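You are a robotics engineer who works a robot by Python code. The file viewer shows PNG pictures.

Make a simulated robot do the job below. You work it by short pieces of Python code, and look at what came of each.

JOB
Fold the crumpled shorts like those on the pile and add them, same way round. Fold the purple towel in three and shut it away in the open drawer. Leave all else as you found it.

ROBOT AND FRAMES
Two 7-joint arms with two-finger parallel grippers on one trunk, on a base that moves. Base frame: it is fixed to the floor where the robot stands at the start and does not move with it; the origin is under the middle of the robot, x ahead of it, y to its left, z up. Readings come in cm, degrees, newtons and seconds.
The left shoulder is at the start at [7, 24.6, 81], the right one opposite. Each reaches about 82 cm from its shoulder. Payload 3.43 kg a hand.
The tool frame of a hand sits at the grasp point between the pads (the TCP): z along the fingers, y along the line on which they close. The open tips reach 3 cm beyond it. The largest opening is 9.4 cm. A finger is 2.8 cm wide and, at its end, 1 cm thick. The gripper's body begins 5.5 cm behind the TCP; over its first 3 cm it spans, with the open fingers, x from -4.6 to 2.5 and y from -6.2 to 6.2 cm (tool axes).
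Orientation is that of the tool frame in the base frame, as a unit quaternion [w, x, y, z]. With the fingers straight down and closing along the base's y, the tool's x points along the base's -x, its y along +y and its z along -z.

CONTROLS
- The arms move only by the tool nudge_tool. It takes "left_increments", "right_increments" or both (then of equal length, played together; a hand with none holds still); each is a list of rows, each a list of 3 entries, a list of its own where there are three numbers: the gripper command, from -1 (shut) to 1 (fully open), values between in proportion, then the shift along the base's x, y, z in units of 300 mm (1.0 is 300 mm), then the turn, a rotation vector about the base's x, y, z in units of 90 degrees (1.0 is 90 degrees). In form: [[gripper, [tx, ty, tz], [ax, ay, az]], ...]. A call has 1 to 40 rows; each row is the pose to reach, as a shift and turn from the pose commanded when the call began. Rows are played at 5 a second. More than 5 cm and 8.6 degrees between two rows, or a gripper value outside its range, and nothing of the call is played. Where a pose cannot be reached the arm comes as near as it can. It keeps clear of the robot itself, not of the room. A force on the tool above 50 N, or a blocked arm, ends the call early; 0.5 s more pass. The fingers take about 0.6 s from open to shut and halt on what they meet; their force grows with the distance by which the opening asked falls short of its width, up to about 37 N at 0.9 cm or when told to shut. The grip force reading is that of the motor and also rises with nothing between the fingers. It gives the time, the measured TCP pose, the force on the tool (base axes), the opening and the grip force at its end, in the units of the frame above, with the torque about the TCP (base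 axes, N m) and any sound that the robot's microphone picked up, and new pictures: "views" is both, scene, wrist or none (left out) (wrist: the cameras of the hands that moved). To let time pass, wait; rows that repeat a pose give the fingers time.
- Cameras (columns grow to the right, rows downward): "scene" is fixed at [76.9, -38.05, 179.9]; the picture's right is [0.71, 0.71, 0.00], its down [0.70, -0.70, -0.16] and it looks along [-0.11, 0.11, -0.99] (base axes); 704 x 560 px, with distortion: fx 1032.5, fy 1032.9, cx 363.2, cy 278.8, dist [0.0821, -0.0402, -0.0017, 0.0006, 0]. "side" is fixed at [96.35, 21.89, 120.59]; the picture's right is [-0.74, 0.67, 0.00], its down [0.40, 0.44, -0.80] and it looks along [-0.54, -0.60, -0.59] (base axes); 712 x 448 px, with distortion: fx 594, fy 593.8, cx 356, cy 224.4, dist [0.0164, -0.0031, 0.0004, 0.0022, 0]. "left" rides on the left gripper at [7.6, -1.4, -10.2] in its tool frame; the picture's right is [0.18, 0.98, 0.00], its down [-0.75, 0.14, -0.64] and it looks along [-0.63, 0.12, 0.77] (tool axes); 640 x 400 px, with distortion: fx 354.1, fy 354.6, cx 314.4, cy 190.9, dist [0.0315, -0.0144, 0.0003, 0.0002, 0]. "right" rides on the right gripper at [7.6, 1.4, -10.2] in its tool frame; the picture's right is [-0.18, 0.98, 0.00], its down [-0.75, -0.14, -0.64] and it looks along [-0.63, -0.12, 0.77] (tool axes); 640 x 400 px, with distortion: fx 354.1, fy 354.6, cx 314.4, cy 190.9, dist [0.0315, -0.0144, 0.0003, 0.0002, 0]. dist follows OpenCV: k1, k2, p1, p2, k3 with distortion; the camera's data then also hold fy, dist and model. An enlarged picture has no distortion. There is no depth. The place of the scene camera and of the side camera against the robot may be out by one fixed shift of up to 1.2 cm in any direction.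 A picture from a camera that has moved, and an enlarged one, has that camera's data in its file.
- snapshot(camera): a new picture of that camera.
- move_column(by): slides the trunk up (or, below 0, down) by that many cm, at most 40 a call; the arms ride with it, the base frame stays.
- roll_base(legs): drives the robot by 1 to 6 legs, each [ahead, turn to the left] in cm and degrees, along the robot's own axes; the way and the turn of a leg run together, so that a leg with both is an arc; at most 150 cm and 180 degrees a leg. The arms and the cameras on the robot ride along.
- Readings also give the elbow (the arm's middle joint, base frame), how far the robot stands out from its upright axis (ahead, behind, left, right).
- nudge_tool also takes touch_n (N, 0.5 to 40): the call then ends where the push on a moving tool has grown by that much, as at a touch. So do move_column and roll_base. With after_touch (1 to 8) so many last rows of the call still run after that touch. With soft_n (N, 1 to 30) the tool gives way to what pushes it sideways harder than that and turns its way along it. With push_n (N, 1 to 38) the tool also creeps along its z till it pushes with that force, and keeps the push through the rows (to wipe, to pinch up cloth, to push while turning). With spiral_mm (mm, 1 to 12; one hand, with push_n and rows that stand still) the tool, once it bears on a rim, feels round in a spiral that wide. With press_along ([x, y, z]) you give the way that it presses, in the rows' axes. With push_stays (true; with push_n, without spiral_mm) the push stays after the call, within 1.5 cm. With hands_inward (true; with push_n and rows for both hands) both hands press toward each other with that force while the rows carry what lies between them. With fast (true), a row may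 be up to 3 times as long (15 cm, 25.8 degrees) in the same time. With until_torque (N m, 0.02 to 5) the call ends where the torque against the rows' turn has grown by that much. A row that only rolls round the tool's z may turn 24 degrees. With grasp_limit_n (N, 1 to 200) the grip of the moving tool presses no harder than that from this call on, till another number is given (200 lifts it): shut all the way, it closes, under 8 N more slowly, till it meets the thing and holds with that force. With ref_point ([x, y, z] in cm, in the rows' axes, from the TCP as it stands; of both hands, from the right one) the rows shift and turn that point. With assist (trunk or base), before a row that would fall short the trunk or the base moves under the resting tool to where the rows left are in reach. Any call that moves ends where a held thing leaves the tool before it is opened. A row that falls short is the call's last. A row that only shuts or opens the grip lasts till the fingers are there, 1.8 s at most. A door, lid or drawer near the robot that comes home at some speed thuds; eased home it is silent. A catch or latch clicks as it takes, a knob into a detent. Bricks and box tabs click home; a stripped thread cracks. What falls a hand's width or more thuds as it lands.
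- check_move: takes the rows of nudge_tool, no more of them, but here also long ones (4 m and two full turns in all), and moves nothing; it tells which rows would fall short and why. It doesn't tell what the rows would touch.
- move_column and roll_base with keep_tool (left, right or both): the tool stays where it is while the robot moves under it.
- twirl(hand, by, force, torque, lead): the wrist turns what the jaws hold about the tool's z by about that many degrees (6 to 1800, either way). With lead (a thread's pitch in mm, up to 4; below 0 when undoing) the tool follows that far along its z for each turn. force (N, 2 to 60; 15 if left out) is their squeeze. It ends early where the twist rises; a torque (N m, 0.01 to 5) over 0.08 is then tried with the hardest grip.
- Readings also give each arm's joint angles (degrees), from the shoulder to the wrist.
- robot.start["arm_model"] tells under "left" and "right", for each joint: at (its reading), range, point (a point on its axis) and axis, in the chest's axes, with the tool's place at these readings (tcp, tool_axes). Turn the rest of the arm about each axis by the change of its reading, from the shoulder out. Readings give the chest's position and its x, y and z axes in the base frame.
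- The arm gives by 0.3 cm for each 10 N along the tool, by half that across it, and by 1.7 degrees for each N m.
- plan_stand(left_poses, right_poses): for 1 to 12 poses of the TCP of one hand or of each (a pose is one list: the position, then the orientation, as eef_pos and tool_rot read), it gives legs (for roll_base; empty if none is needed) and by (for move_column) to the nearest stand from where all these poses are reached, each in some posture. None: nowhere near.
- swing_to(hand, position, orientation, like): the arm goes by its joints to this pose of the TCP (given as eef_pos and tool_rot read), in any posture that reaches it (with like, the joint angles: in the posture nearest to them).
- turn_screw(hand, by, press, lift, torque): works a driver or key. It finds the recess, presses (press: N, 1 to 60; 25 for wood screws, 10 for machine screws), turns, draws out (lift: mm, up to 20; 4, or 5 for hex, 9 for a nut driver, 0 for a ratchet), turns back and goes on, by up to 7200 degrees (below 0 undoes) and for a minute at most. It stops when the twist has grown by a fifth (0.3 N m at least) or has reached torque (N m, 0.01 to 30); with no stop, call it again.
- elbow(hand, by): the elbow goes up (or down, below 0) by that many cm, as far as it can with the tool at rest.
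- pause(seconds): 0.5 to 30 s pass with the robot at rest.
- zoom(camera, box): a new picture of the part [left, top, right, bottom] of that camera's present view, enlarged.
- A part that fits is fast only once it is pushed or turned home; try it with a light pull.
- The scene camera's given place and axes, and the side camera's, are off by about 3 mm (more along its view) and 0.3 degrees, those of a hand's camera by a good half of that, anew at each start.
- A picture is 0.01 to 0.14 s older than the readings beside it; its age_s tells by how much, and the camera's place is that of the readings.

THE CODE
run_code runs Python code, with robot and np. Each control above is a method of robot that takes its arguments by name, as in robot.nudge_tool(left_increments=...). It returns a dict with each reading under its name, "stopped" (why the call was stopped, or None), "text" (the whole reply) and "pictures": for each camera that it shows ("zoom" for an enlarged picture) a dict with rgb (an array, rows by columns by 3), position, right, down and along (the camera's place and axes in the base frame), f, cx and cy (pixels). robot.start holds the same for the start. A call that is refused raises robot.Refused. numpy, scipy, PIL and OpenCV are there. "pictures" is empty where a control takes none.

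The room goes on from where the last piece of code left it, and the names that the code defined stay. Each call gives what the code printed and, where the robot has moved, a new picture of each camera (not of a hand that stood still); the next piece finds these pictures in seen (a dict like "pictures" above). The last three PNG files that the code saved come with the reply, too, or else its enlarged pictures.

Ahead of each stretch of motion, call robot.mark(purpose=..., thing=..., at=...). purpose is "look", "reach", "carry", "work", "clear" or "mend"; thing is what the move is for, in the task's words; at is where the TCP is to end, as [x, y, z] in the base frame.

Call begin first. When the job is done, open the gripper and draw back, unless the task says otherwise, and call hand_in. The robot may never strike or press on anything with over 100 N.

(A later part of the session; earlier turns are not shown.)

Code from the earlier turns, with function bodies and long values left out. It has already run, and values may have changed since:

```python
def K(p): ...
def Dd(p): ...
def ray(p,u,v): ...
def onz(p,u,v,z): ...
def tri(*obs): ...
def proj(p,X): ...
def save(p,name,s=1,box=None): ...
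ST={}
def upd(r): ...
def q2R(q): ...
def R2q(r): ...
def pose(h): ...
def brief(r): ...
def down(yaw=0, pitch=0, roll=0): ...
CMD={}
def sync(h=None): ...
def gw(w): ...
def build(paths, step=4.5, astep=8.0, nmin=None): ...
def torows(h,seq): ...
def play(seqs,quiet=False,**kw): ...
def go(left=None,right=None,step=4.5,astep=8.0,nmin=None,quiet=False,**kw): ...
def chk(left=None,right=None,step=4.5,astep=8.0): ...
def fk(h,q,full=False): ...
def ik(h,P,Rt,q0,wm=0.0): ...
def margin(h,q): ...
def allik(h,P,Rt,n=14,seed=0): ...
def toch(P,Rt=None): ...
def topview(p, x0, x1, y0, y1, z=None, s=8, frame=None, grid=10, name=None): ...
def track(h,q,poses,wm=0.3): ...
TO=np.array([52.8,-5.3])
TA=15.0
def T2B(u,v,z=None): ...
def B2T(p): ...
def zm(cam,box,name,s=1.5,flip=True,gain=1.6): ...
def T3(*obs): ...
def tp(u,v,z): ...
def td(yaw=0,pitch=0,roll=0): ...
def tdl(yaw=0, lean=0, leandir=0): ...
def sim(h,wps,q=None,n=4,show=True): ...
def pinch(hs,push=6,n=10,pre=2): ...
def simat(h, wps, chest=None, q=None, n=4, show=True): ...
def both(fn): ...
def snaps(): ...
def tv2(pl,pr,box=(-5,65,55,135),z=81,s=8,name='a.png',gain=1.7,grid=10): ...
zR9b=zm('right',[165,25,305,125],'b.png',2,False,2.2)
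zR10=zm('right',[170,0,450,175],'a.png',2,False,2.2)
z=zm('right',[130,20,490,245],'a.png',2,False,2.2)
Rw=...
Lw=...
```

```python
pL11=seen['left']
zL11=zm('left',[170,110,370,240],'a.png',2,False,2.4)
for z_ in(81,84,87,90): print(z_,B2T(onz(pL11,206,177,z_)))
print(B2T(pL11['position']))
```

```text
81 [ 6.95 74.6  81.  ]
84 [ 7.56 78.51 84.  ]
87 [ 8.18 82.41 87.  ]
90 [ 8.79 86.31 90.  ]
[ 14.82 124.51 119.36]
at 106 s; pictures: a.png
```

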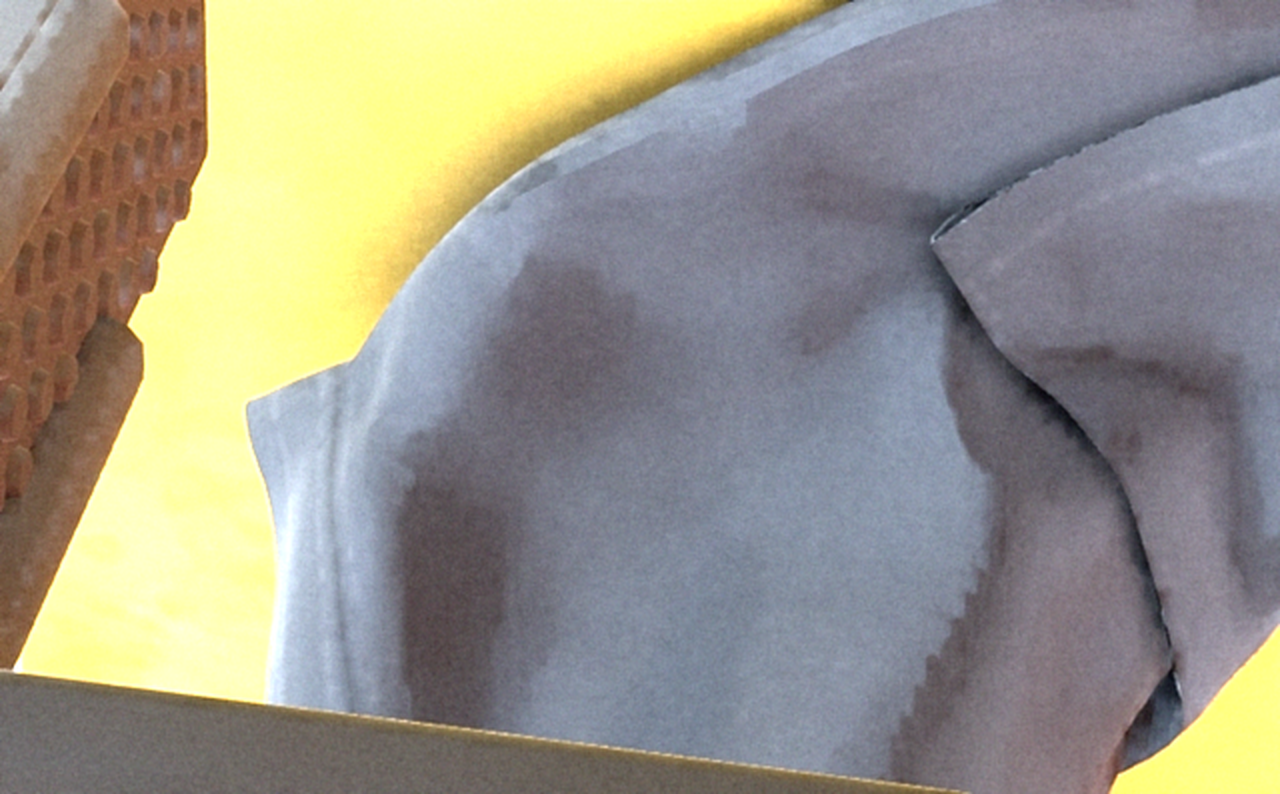

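```python
Rw=[(tp(19,70,112.5),tdl(90,15,90),-1),(tp(18,59,103),tdl(90,20,90),-1)]
Lw=[(tp(14,105,107),tdl(-87,6,-90),1),(tp(11,92,100),tdl(-90,0,-90),gw(8))]
sim('left',Lw);sim('right',Rw)
robot.mark(purpose='reach',thing='left waist corner of the shorts',at=tp(10,78,84).tolist())
r=go(left=Lw,right=Rw,step=2.5)
pL12=robot.snapshot(camera='left')['pictures']['left']
im=topview(pL12,-3,37,62,102,z=80.6,s=22,frame=(TO,TA),grid=5);save(np.clip(im*1.9,0,255),'a.png')
```

```text
left [ 14. 105. 107.] [112.  30.  71. 119. -53. -82.  20.] err 0.00 margin 21
left [ 11.  92. 100.] [ 98.   0.  75.  99. -59. -88.  33.] err 0.00 margin 23
right [ 19.   70.  112.5] [ 115.   82.   74.  116.  -37. -106.  -23.] err 0.00 margin 28
right [ 18.  59. 103.] [105.  93.  70. 104. -43. -97. -51.] err 0.00 margin 30
stopped: None t 109.2 base [3.06, 87.45, 14.9] chest [3.21, 87.23, 124.97]
left [39.61, 86.37, 99.96] [0.0, 0.609, 0.793, 0.002] F [0.2, -0.1, 0.1] w 7.88 ff 0.0 elb [32.1, 118.5, 125.1] J [91.3, 1.7, 79.5, 99.1, -61.7, -95.4, 35.9]
right [55.0, 56.24, 102.92] [-0.108, 0.779, -0.601, -0.138] F [0.3, 0.8, 0.0] w 0.3 ff 37.1 elb [25.4, 37.7, 123.5] J [130.6, 93.6, 44.3, 103.9, -43.6, -98.2, -50.4]
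at 110 s; pictures: scene, right, left, side, a.png
```

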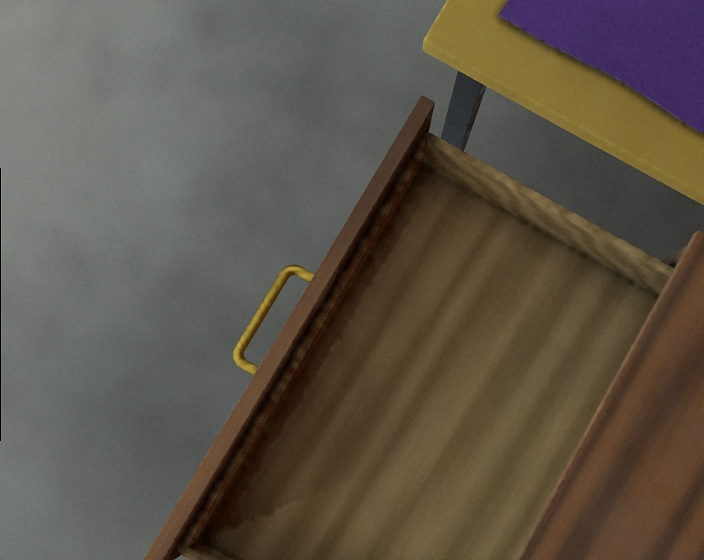

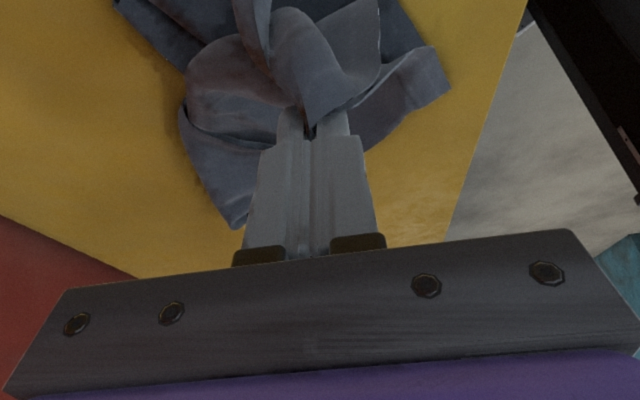

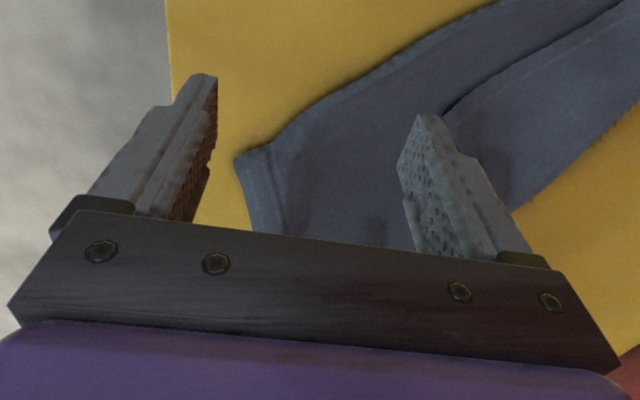

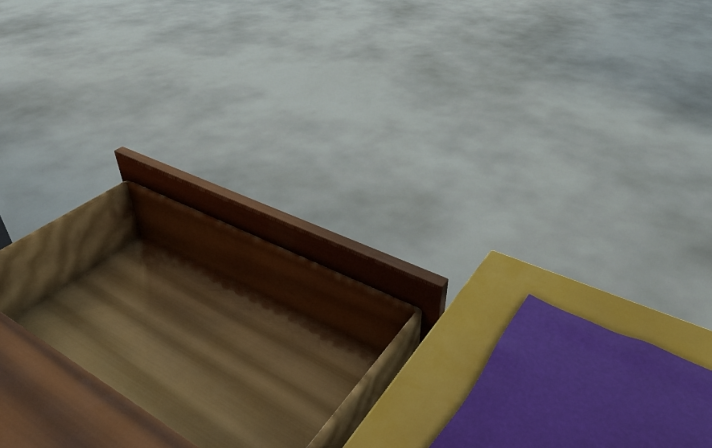

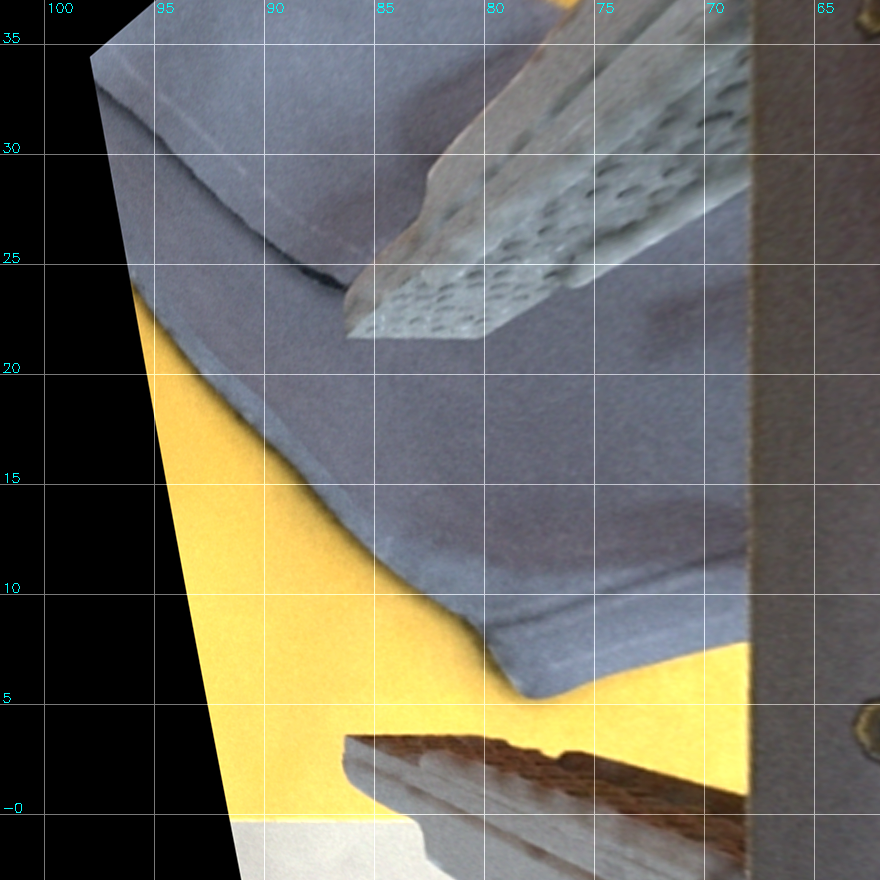

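```python
pR12=seen['right']
zL12=zm('left',[205,125,345,215],'a.png',1.5,False,2.4);zR12=zm('right',[350,30,490,120],'b.png',1.5,False,2.4)
print(T3((pL12,233,159),(pR12,450,87)))
```

```text
(array([ 5.27, 78.7 , 81.57]), [0.1, 0.1])
at 110 s; pictures: a.png, b.png
```

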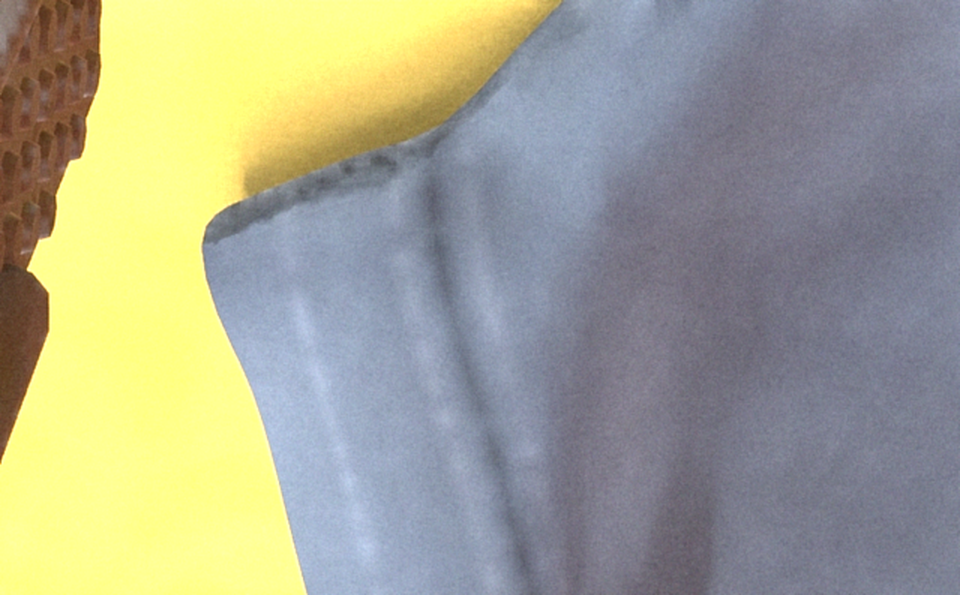

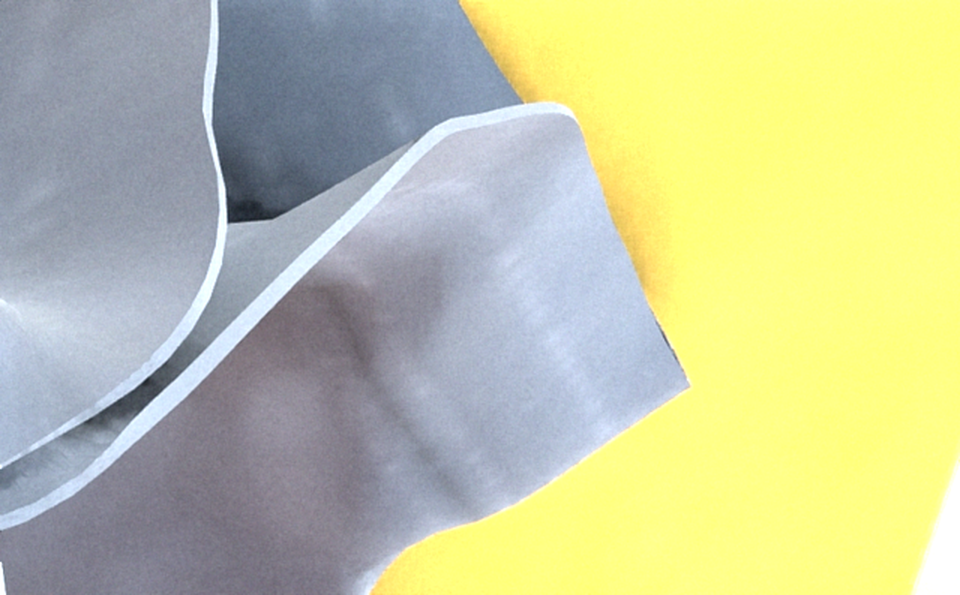

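```python
sync('left')
r=go(left=[(tp(8.5,79,90),td(-72),gw(5)),(tp(8.4,77.8,85.5),td(-72),gw(4.6))],quiet=True)
r=go(left=[(tp(8.4,77.8,82.5),None,None)],step=0.5,touch_n=4,quiet=True)
print(r['stopped'],B2T(ST['left_eef_pos']),ST['left_ft_force'])
z=zm('left',[130,20,490,245],'a.png',1.5,False,2.2)
robot.mark(purpose='work',thing='left waist corner of the shorts',at=ST['left_eef_pos'])
r=pinch(['left'],n=7,pre=1)
```

```text
None [ 8.8  80.66 91.29] [-0.2, -0.2, -0.2]
stopped: None t 115.7 base [3.06, 87.45, 14.9] chest [3.21, 87.25, 124.9]
left [40.43, 74.85, 90.06] [0.0, 0.493, 0.87, -0.001] F [0.1, -0.1, 0.0] w 0.0 ff 28.8 elb [31.1, 105.6, 119.1] J [78.8, -23.8, 71.2, 67.4, -68.9, -86.7, 44.5]
right [54.99, 56.27, 102.94] [-0.108, 0.779, -0.601, -0.138] F [0.1, 1.3, 0.1] w 0.3 ff 36.8 elb [25.4, 37.7, 123.5] J [130.7, 93.6, 44.4, 103.9, -43.5, -98.4, -50.3]
left [ 8.8  80.62 90.06]
at 116 s; pictures: scene, left, side, a.png
```

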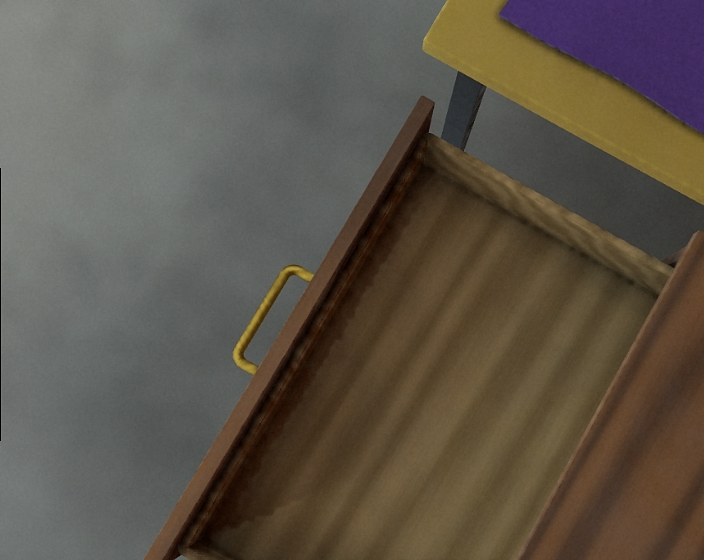

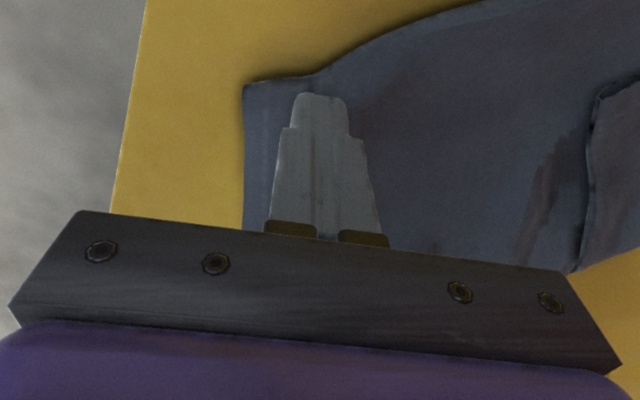

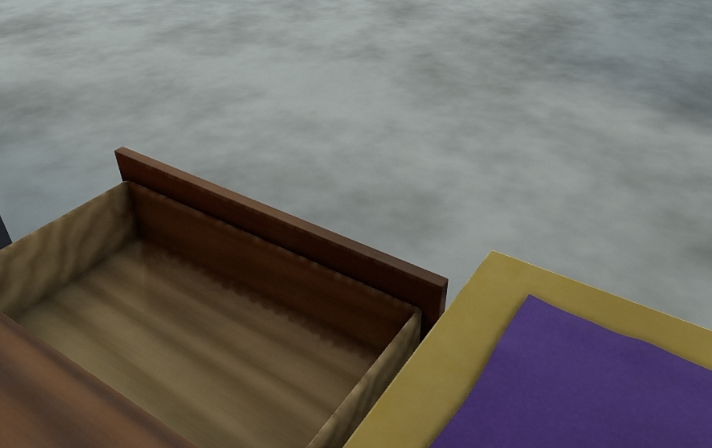

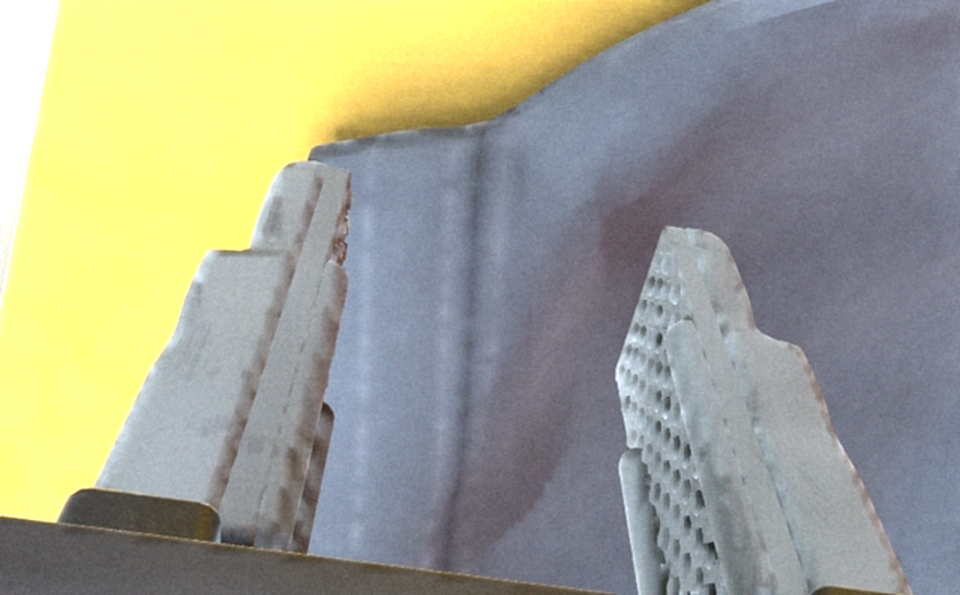

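```python
for hd in(-15,-20):
    print(hd)
    simat('left',[(tp(8.8,80.6,90),td(-72)),(tp(8.4,77.8,83.4),td(-72))],chest=(-24,102.3,125,hd),q=np.array(ST['left_joint angles']))
    simat('right',[CMD['right'],CMD['right']],chest=(-24,102.3,125,hd),q=np.array(ST['right_joint angles']))
robot.mark(purpose='mend',thing='left waist corner of the shorts',at=tp(8.4,77.8,83.4).tolist())
r=upd(robot.roll_base(legs=[[0,-20]],keep_tool='both'));sync();brief(r)
print(B2T(ST['left_eef_pos']),B2T(ST['right_eef_pos']),B2T(ST['chest position']))
chk(left=[(tp(8.4,77.8,82.5),td(-72),0)])
```

```text
-15
left [ 8.8 80.6 90. ] [ 76.  -4.  77.  84. -76. -92.  61.] err 0.00 margin 19
left [ 8.4 77.8 83.4] [ 63. -11.  79.  68. -87. -90.  54.] err 0.00 margin 12
right [ 18.  59. 103.] [109.  61.  59.  90. -35. -87. -60.] err 0.00 margin 54
right [ 18.  59. 103.] [109.  61.  59.  90. -35. -86. -60.] err 0.00 margin 54
-20
left [ 8.8 80.6 90. ] [ 79.   2.  74.  89. -75. -88.  64.] err 0.00 margin 25
left [ 8.4 77.8 83.4] [ 67.  -5.  76.  74. -85. -87.  58.] err 0.00 margin 18
right [ 18.  59. 103.] [108.  50.  58.  84. -31. -85. -63.] err 0.00 margin 60
right [ 18.  59. 103.] [108.  50.  57.  84. -31. -84. -64.] err 0.00 margin 60
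stopped: None t 119.7 base [3.41, 87.31, -4.9] chest [3.2, 87.26, 125.0]
left [40.38, 74.82, 90.1] [0.002, 0.497, 0.868, -0.002] F [-0.8, -0.6, -0.7] w 0.0 ff 28.7 elb [40.7, 106.2, 121.5] J [85.1, 0.5, 68.7, 89.8, -72.1, -81.0, 59.8]
right [54.95, 56.26, 102.95] [-0.109, 0.78, -0.601, -0.139] F [0.9, 0.6, -0.1] w 0.3 ff 37.0 elb [26.1, 40.1, 131.0] J [111.8, 49.1, 51.8, 84.5, -28.0, -81.7, -66.1]
[ 8.74 80.6  90.1 ] [ 18.01  58.91 102.95] [-23.95 102.24 125.  ]
every row is in reach
at 120 s; pictures: scene, side
```

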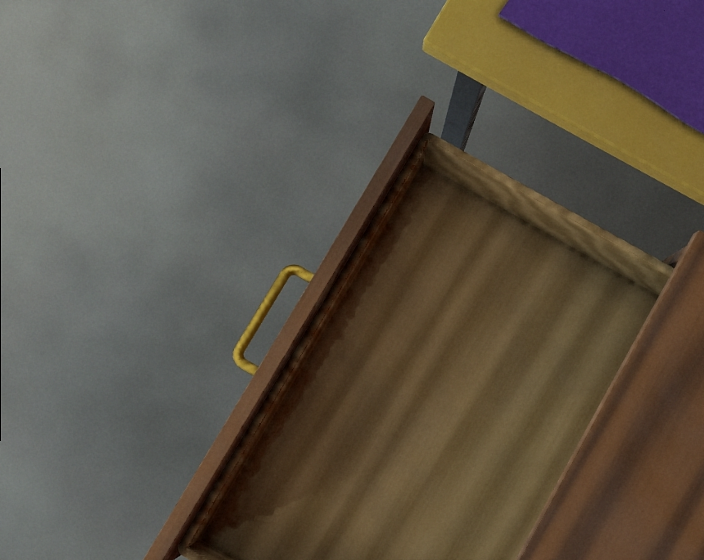

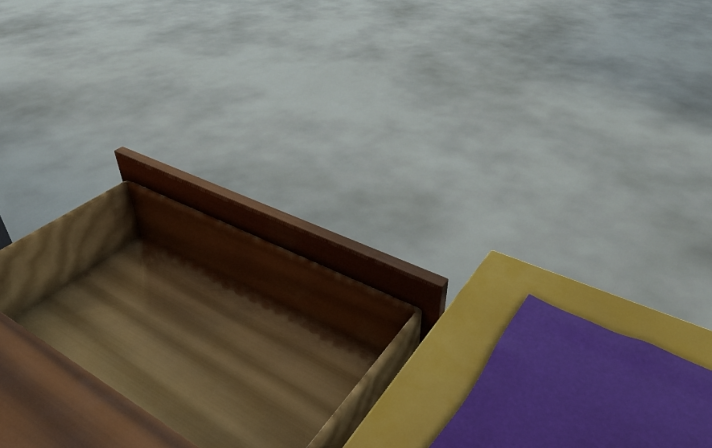

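```python
robot.mark(purpose='reach',thing='left waist corner of the shorts',at=tp(8.4,77.8,83.4).tolist())
r=go(left=[(tp(8.4,77.9,86),td(-72),gw(4.6))],nmin=3,quiet=True)
print(B2T(ST['left_eef_pos']))
pl=robot.snapshot(camera='left')['pictures']['left']
im=topview(pl,-2,18,68,88,z=80.8,s=40,frame=(TO,TA),grid=2);save(np.clip(im*1.9,0,255),'a.png')
```

```text
[ 8.43 77.9  85.98]
at 121 s; pictures: scene, left, side, a.png
```

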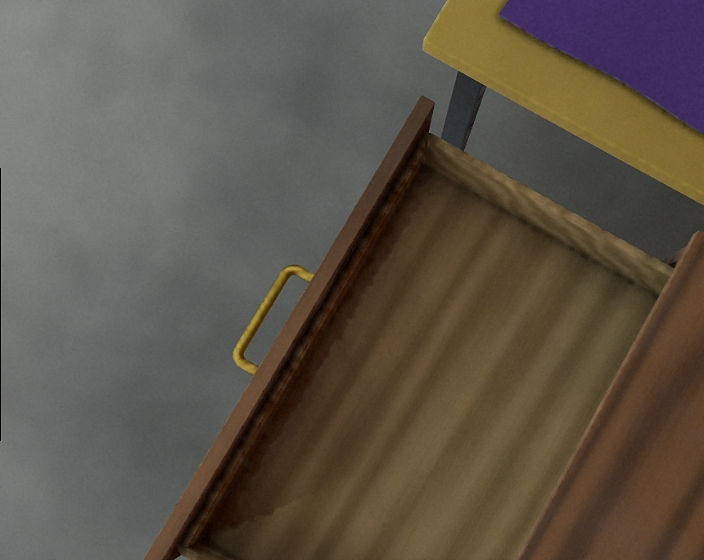

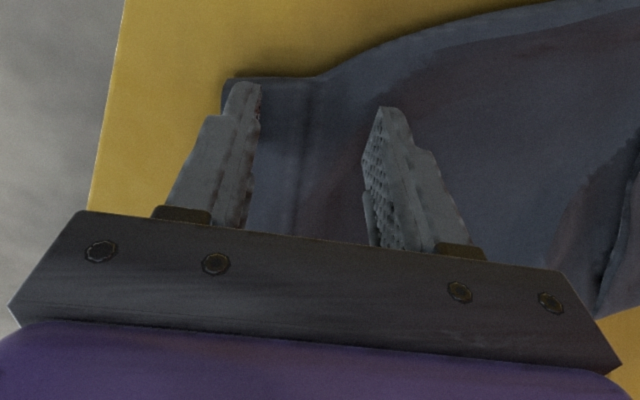

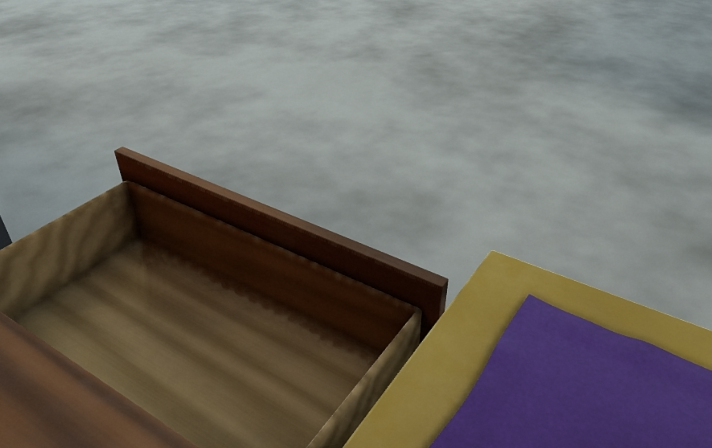

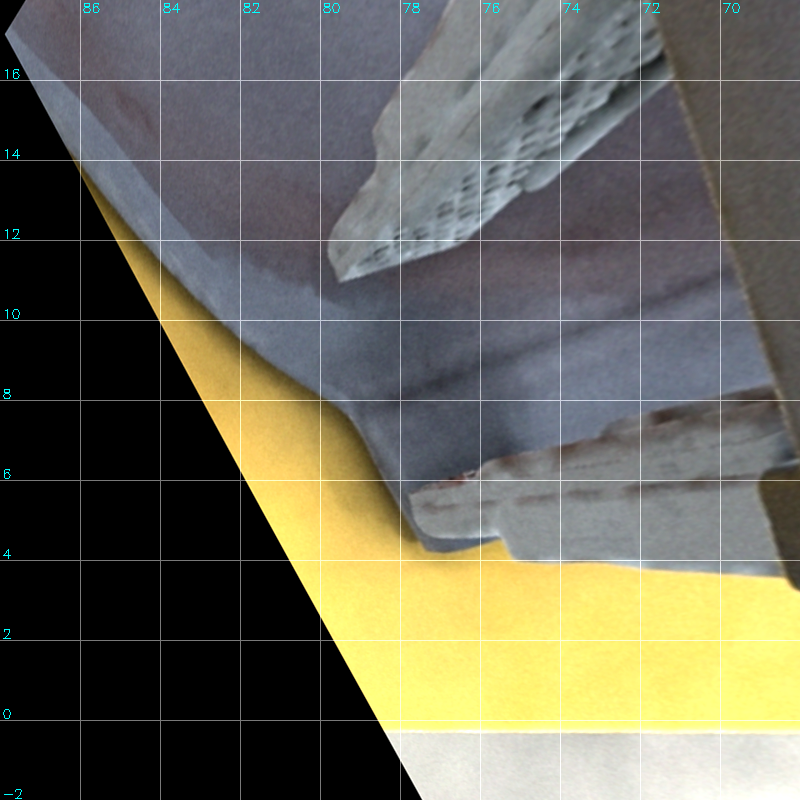

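```python
def touch(h,uv,rot=None,zlo=82.4,z0=None):
    wps=([(tp(*uv,z0),rot,None)] if z0 else [])+[(tp(*uv,zlo),rot,None)]
    r=go(**{h:wps},step=0.6,touch_n=4,quiet=True)
    ok=bool(r['stopped']) and 'force' in r['stopped']
    print('touch',h,ok,B2T(ST[h+'_eef_pos']),ST[h+'_ft_force']);return ok
if touch('left',(7.5,77.0),z0=84.8):
    robot.mark(purpose='work',thing='left waist corner of the shorts',at=ST['left_eef_pos'])
    r=pinch(['left'],n=7,pre=1)
```

```text
touch left True [ 7.56 76.94 83.34] [-0.4, 0.4, 2.6]
stopped: None t 131.4 base [3.41, 87.31, -4.9] chest [3.11, 87.3, 125.09]
left [40.1, 70.99, 83.32] [0.001, 0.478, 0.878, 0.0] F [0.2, -0.4, 6.8] w 0.64 ff 19.5 elb [38.4, 101.0, 117.2] J [76.2, -10.4, 64.3, 72.3, -75.6, -75.6, 56.5]
right [54.89, 56.31, 102.99] [-0.11, 0.779, -0.601, -0.139] F [0.6, 1.1, -0.1] w 0.3 ff 37.5 elb [26.1, 40.1, 131.0] J [111.6, 49.0, 51.8, 84.5, -28.0, -81.5, -66.2]
left [ 7.48 76.98 83.32]
at 131 s; pictures: scene, left, side
```

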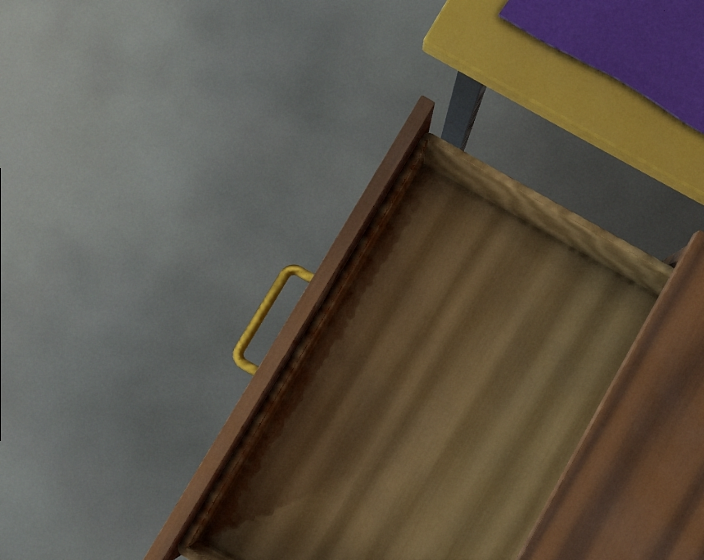

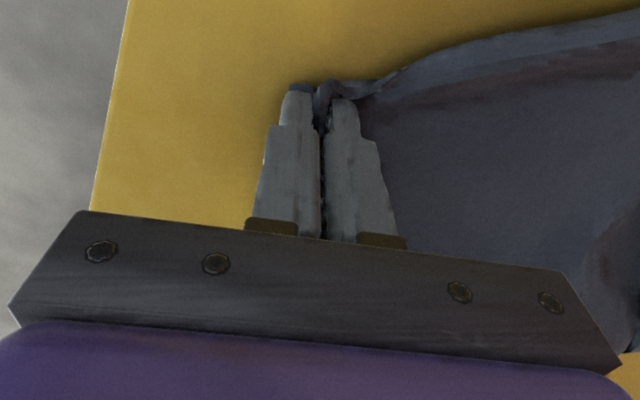

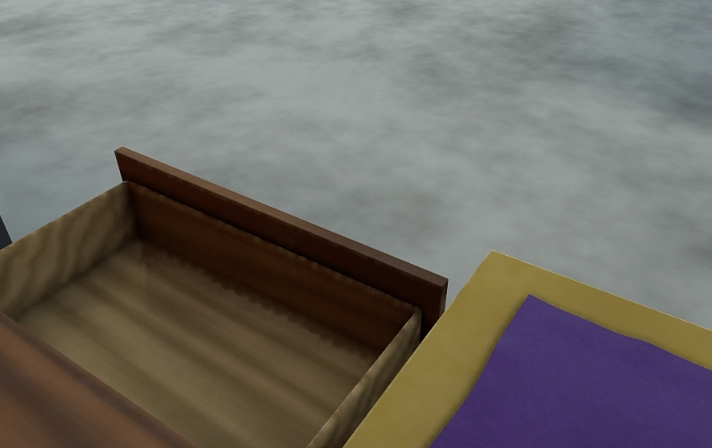

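```python
def rotabout(u,v,a,c=(-24,102.3)):
    a=np.radians(a);du,dv=u-c[0],v-c[1];return c[0]+du*np.cos(a)-dv*np.sin(a),c[1]+du*np.sin(a)+dv*np.cos(a)
lf=rotabout(30,96+16,-20);rt=rotabout(30,96-16,-20)
Lw=[(tp(12,81,94),td(-78),-1),(tp(22,88,110),tdl(-95,8,-70),-1),(tp(*lf,135),tdl(-110,22,-60),-1)]
Rw=[(tp(18,59,105),tdl(88,20,85),-1),(tp(18,59,112),tdl(80,20,60),-1),(tp(*rt,135),tdl(70,22,20),-1)]
sim('left',Lw);sim('right',Rw);c=chk(Lw,Rw)
if 'every row' in c['text']:
    robot.mark(purpose='work',thing='spreading the shorts',at=Lw[-1][0].tolist())
    r=go(left=Lw,right=Rw,step=3)
```

```text
left [12. 81. 94.] [ 86.   5.  75.  90. -68. -88.  54.] err 0.00 margin 19
left [ 22.  88. 110.] [111.  25.  73. 101. -51. -85.  21.] err 0.00 margin 33
left [ 30.06  92.95 135.  ] [ 129.   32.   82.   82.  -31. -104.   -6.] err 0.00 margin 41
right [ 18.  59. 105.] [111.  52.  57.  86. -31. -85. -61.] err 0.00 margin 58
right [ 18.  59. 112.] [115.  59.  65.  94. -36. -87. -46.] err 0.00 margin 50
right [ 19.12  62.88 135.  ] [ 131.   48.   79.   86.  -28. -110.  -15.] err 0.00 margin 39
every row is in reach
stopped: None t 136.3 base [3.41, 87.31, -4.9] chest [3.24, 87.26, 125.12]
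left [57.6, 91.78, 134.71] [0.192, 0.726, 0.66, 0.003] F [-2.7, -18.2, -2.7] w 0.48 ff 36.4 elb [36.1, 122.3, 137.6] J [117.9, 32.6, 97.4, 83.3, -36.1, -113.3, 2.5]
right [55.01, 60.98, 135.03] [0.198, -0.66, 0.725, -0.018] F [2.4, 17.8, -0.7] w 0.3 ff 37.4 elb [19.7, 42.9, 143.5] J [148.2, 43.6, 55.1, 86.3, -19.8, -95.7, -26.6]
at 137 s; pictures: scene, right, left, side
```

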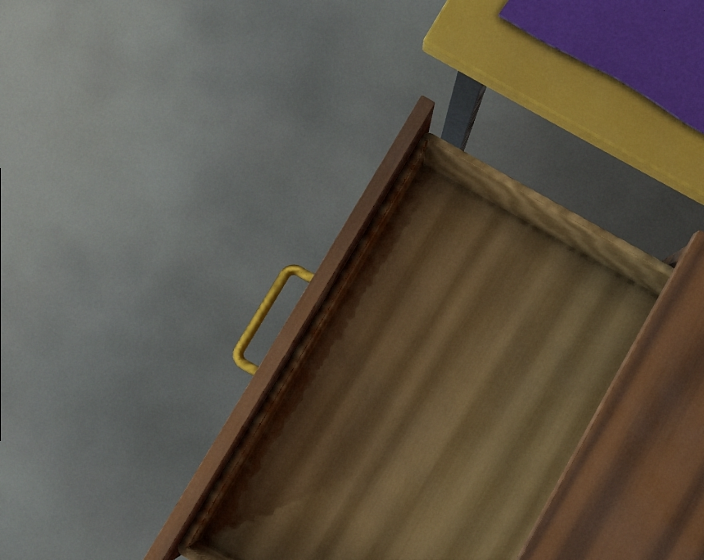

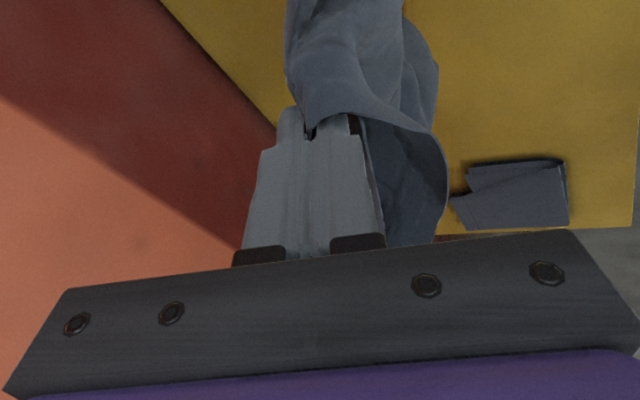

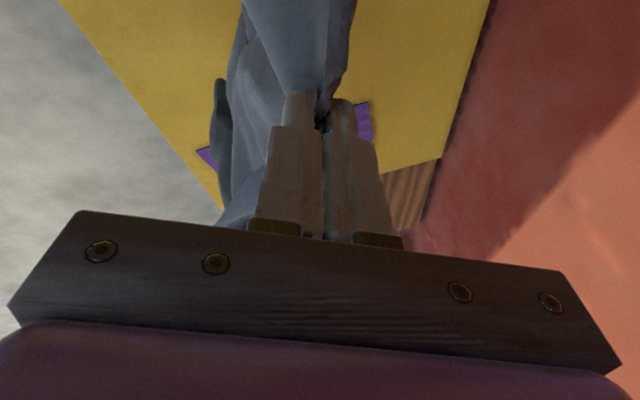

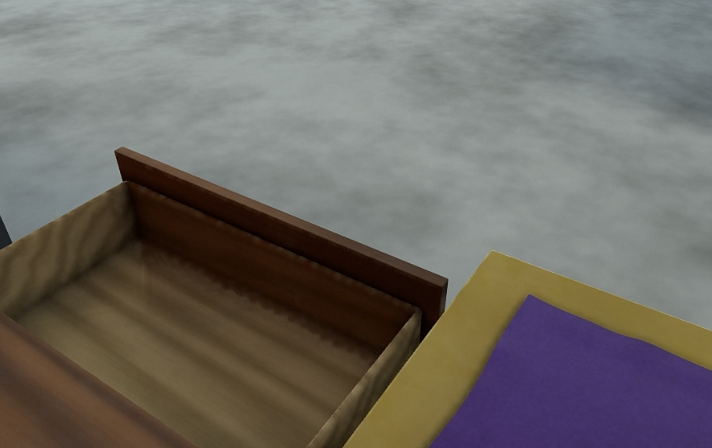

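```python
d=CMD['left'][0]-CMD['right'][0];print(np.linalg.norm(d),B2T(CMD['left'][0]),B2T(CMD['right'][0]),B2T(ST['left_eef_pos']),B2T(ST['right_eef_pos']))
d=np.array(ST['left_eef_pos'])-np.array(ST['right_eef_pos']);d/=np.linalg.norm(d)
robot.mark(purpose='mend',thing='easing the waistband',at=(CMD['left'][0]-1.3*d).tolist())
r=go(left=[(CMD['left'][0]-1.3*d,None,-1)],right=[(CMD['right'][0]+1.3*d,None,-1)],nmin=2)
print(np.linalg.norm(np.array(ST['left_eef_pos'])-np.array(ST['right_eef_pos'])))
```

```text
32.00000000000001 [ 30.06  92.95 135.  ] [ 19.12  62.88 135.  ] [ 29.76  92.53 134.71] [ 19.29  63.45 135.03]
stopped: None t 138.1 base [3.41, 87.31, -4.9] chest [3.22, 87.28, 125.12]
left [57.7, 91.02, 134.78] [0.188, 0.724, 0.663, 0.01] F [-0.2, -1.0, -1.5] w 0.48 ff 37.3 elb [36.3, 121.5, 138.0] J [118.6, 30.9, 96.6, 82.1, -36.3, -113.3, 3.2]
right [55.08, 61.73, 134.99] [0.19, -0.662, 0.724, -0.025] F [-0.1, 1.2, -0.7] w 0.3 ff 36.8 elb [20.0, 43.4, 143.9] J [148.3, 42.0, 54.9, 86.2, -19.9, -95.7, -25.9]
29.407696271554492
at 138 s; pictures: scene, right, left, side
```

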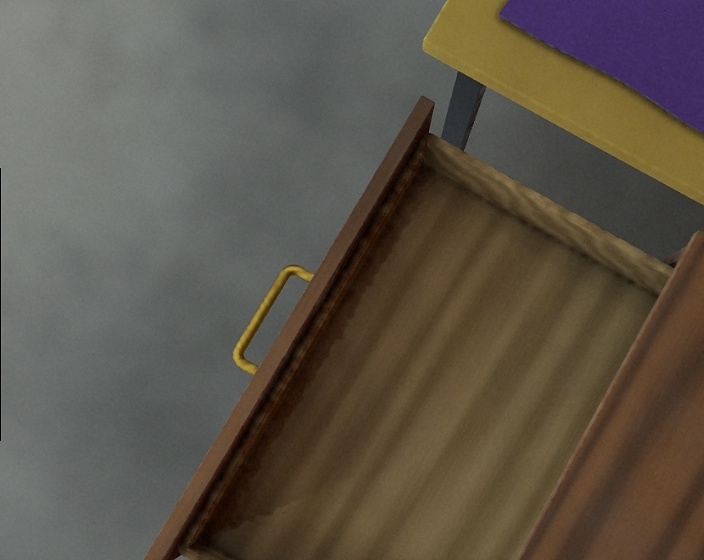

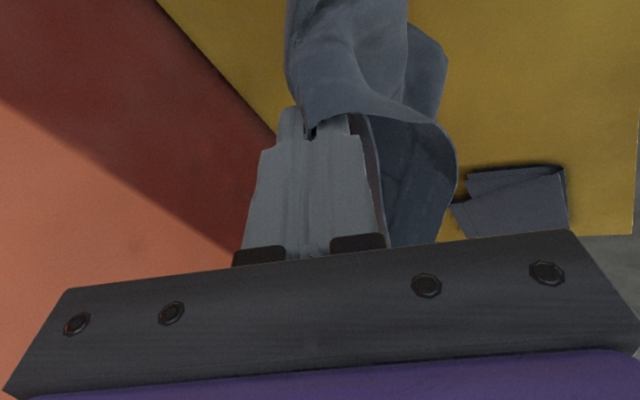

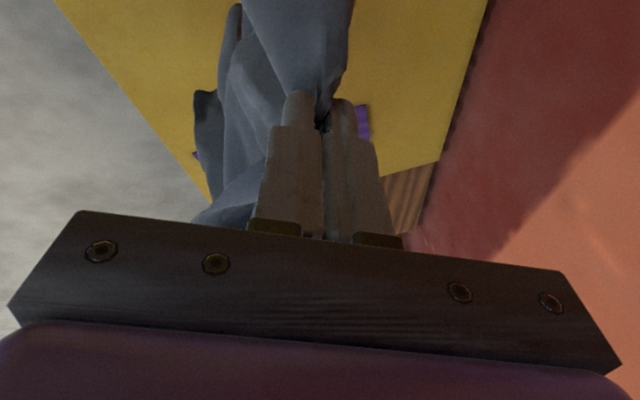

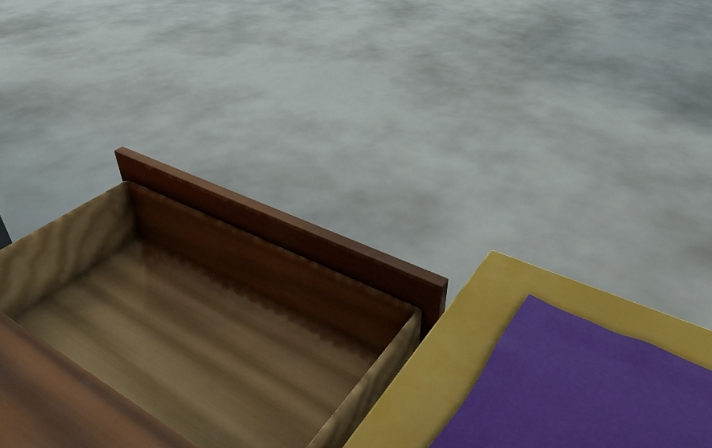

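```python
robot.mark(purpose='work',thing='laying the shorts flat',at=tp(30,111,135).tolist())
r=upd(robot.roll_base(legs=[[0,19.9]]));sync();brief(r)
print(B2T(ST['left_eef_pos']),B2T(ST['right_eef_pos']),B2T(ST['chest position']))
Lw=[(tp(40,111,135),tdl(-90,28,-35),-1),(tp(49,111,132),tdl(-90,38,-20),-1),(tp(45,111,124),tdl(-90,35,-20),-1),(tp(24,111,103),tdl(-90,20,-40),-1),(tp(4,111,85),tdl(-90,12,-45),-1)]
Rw=[(tp(40,81,135),tdl(30,25,10),-1),(tp(49,80,132),tdl(-35,38,10),-1),(tp(45,80,124),tdl(-40,35,10),-1),(tp(24,80,103),tdl(-40,15,20),-1),(tp(4,80,85),tdl(-40,8,20),-1)]
sim('left',Lw);sim('right',Rw);c=chk(Lw,Rw)
```

```text
stopped: None t 140.9 base [3.29, 87.25, 14.8] chest [3.21, 87.37, 125.12]
left [53.24, 109.32, 134.75] [0.184, 0.599, 0.778, 0.041] F [0.7, -1.0, -2.2] w 0.48 ff 36.8 elb [22.7, 130.7, 138.1] J [118.7, 30.8, 96.5, 81.9, -36.2, -113.2, 3.1]
right [60.72, 80.93, 134.96] [-0.191, 0.776, -0.6, -0.008] F [-0.3, 1.1, -0.9] w 0.3 ff 36.8 elb [33.9, 51.8, 143.9] J [148.3, 42.0, 54.8, 86.1, -19.9, -95.5, -26.0]
[ 30.09 110.6  134.75] [ 29.97  81.24 134.96] [-23.92 102.35 125.12]
left [ 40. 111. 135.] [125.  20.  78.  59. -36. -95. -22.] err 0.00 margin 43
left [ 49. 111. 132.] [118.  11.  74.  43. -49. -78. -36.] err 0.00 margin 34
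left [ 45. 111. 124.] [117.  23.  72.  69. -60. -71. -24.] err 0.00 margin 38
left [ 24. 111. 103.] [108.  42.  63. 117. -79. -64.   4.] err 0.00 margin 27
left [  4. 111.  85.] [  81.   38.   51.  132. -121.  -70.   41.] err 0.00 margin 12
right [ 40.  81. 135.] [ 129.   31.   73.   64.  -40. -101.   32.] err 0.00 margin 34
right [ 49.  80. 132.] [122.  26.  69.  52. -51. -77.  81.] err 0.00 margin 43
right [ 45.  80. 124.] [120.  38.  68.  75. -62. -72.  97.] err 0.00 margin 49
right [ 24.  80. 103.] [113.  61.  58. 120. -75. -74. 119.] err 0.00 margin 24
right [ 4. 80. 85.] [  69.   72.   61.  138. -122.  -72.  140.] err 0.01 margin 6
every row is in reach
at 142 s; pictures: scene, right, left, side
```

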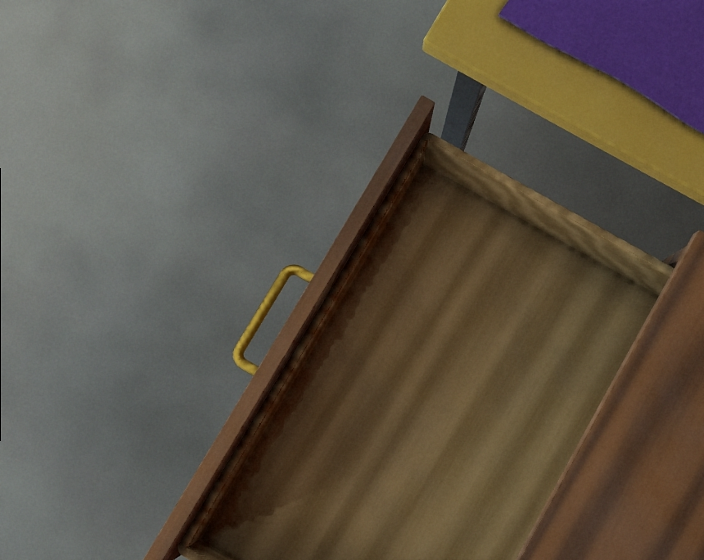

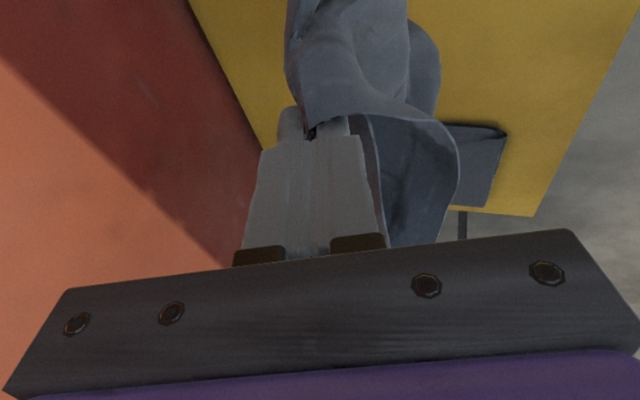

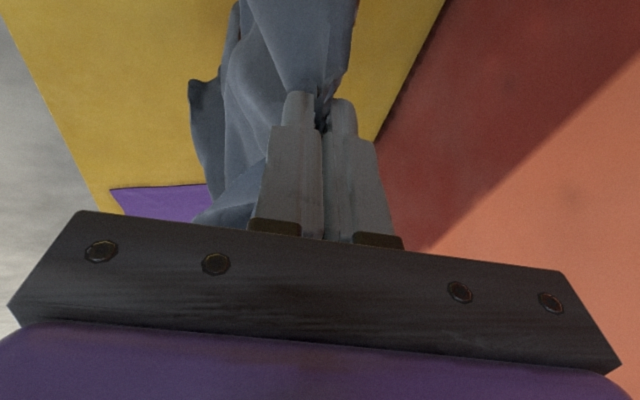

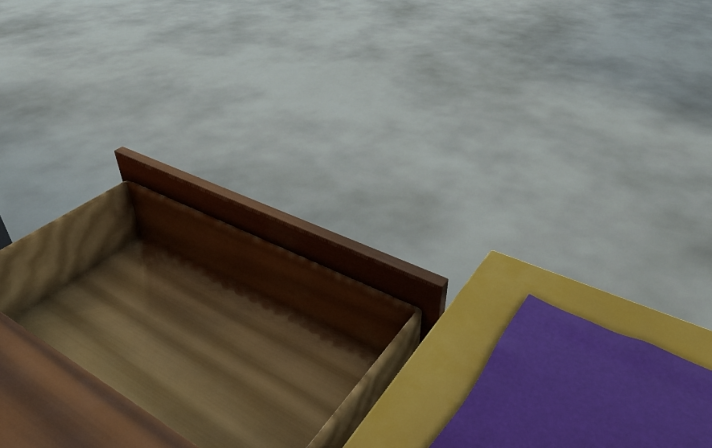

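```python
Lw=[(tp(40,110.7,135),tdl(-90,28,-35),-1),(tp(49,110.7,134.5),tdl(-90,38,-20),-1)]
Rw=[(tp(40,81.3,135),tdl(30,25,10),-1),(tp(49,81.3,134.5),tdl(-35,38,10),-1)]
r=go(left=Lw,right=Rw,step=2.5)
if abs(ST['left_ft_force'][1])<2.5:
    r=go(left=[(tp(49,113.5,134.5),None,-1)],right=[(tp(49,78.5,134.5),None,-1)],step=0.25,touch_n=3)
print(B2T(ST['left_eef_pos']),B2T(ST['right_eef_pos']))
```

```text
stopped: None t 150.6 base [3.29, 87.25, 14.8] chest [3.23, 87.29, 125.1]
left [71.48, 114.23, 134.54] [0.274, 0.577, 0.75, 0.174] F [-0.4, -1.0, -2.7] w 0.48 ff 36.5 elb [29.4, 120.5, 136.3] J [112.0, 7.3, 96.2, 35.0, -64.1, -90.0, -33.7]
right [79.11, 85.87, 134.52] [0.268, 0.163, 0.931, 0.185] F [-1.1, -0.8, -1.2] w 0.3 ff 37.1 elb [38.4, 67.0, 143.9] J [135.9, 10.7, 28.6, 46.5, -10.4, -67.0, 65.9]
stopped: stopped in row 11 (right hand): the force on the tool changed by as much as was asked; the commanded pose now lies on the row's line, as far along as the tool got t 153.7 base [3.29, 87.25, 14.8] chest [3.23, 87.3, 125.06]
left [70.95, 116.21, 134.53] [0.275, 0.576, 0.75, 0.174] F [0.0, -2.5, -2.5] w 0.48 ff 36.6 elb [29.0, 122.2, 135.8] J [110.9, 10.8, 98.9, 38.2, -65.8, -91.3, -33.8]
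right [79.65, 83.88, 134.48] [0.267, 0.164, 0.931, 0.186] F [-1.8, 1.4, -1.1] w 0.3 ff 36.7 elb [38.5, 66.0, 143.8] J [136.0, 12.8, 28.2, 46.6, -10.1, -67.1, 63.9]
[ 48.98 112.67 134.53] [ 49.02  79.19 134.48]
at 154 s; pictures: scene, right, left, side
```

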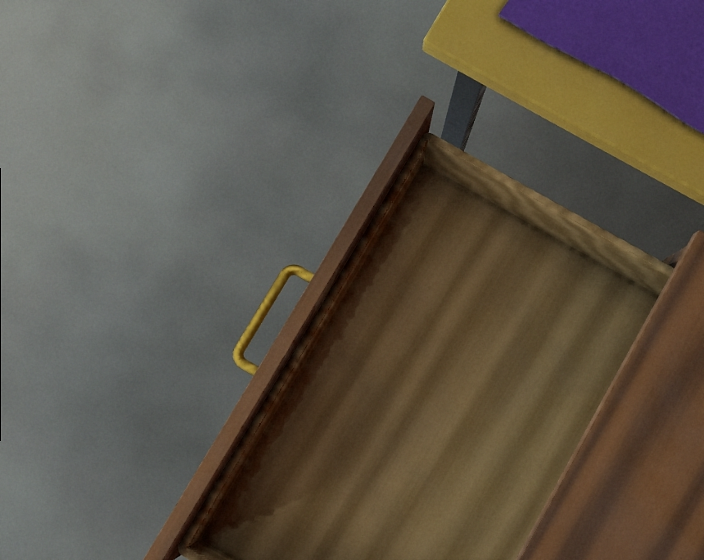

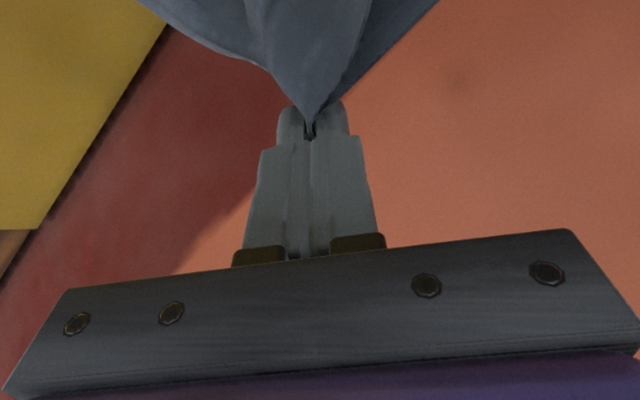

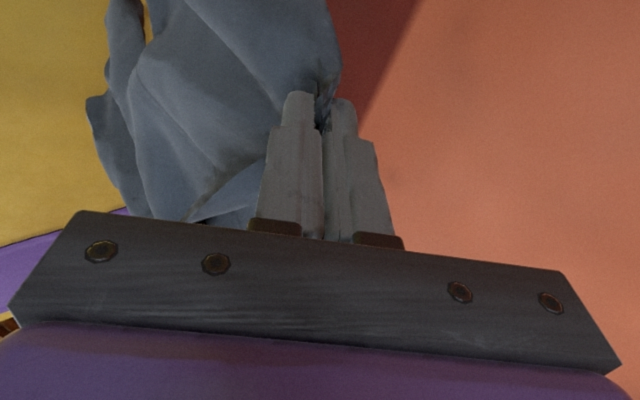

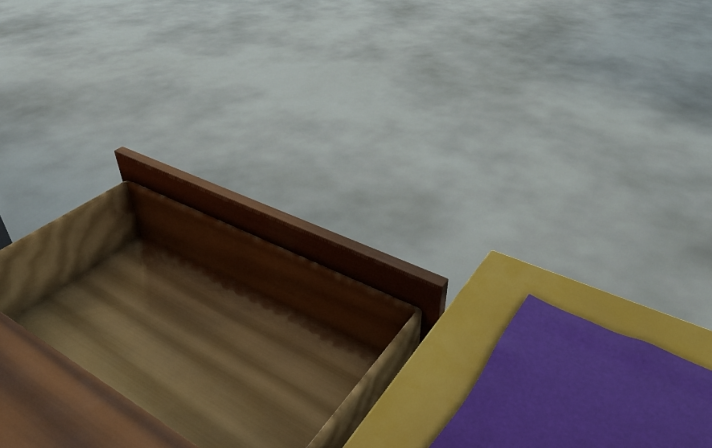

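```python
vl,vr=112.5,79.4
Lw=[(tp(47,vl,128),tdl(-90,36,-21),-1),(tp(41,vl,121.5),tdl(-90,32,-24),-1),(tp(23,vl,103),tdl(-90,20,-38),-1),(tp(8,vl,88),tdl(-90,13,-70),-1),(tp(4,vl,84.8),tdl(-90,12,-90),-1)]
Rw=[(tp(47,vr,128),tdl(-35,36,10),-1),(tp(41,vr,121.5),tdl(-35,32,12),-1),(tp(23,vr,103),tdl(-35,17,22),-1),(tp(8,vr,88),tdl(-35,8,55),-1),(tp(4,vr,84.8),tdl(-35,6,90),-1)]
c=chk(Lw,Rw)
if 'every row' in c['text']:
    robot.mark(purpose='work',thing='laying the shorts flat',at=Lw[-1][0].tolist())
    r=go(left=Lw,right=Rw,step=2.0)
```

```text
every row is in reach
stopped: None t 164.2 base [3.29, 87.25, 14.8] chest [3.2, 87.28, 125.09]
left [27.49, 104.34, 84.87] [0.083, 0.605, 0.79, -0.062] F [0.1, -0.2, -0.3] w 0.48 ff 37.3 elb [17.2, 137.4, 117.1] J [71.3, 49.2, 62.8, 130.6, -110.8, -67.2, 20.8]
right [36.08, 72.4, 84.87] [-0.023, 0.174, 0.983, 0.048] F [0.6, 1.0, 0.7] w 0.28 ff 37.2 elb [41.5, 73.7, 136.8] J [119.7, -3.5, -1.3, 134.4, -36.7, 20.1, 62.7]
at 164 s; pictures: scene, right, left, side
```

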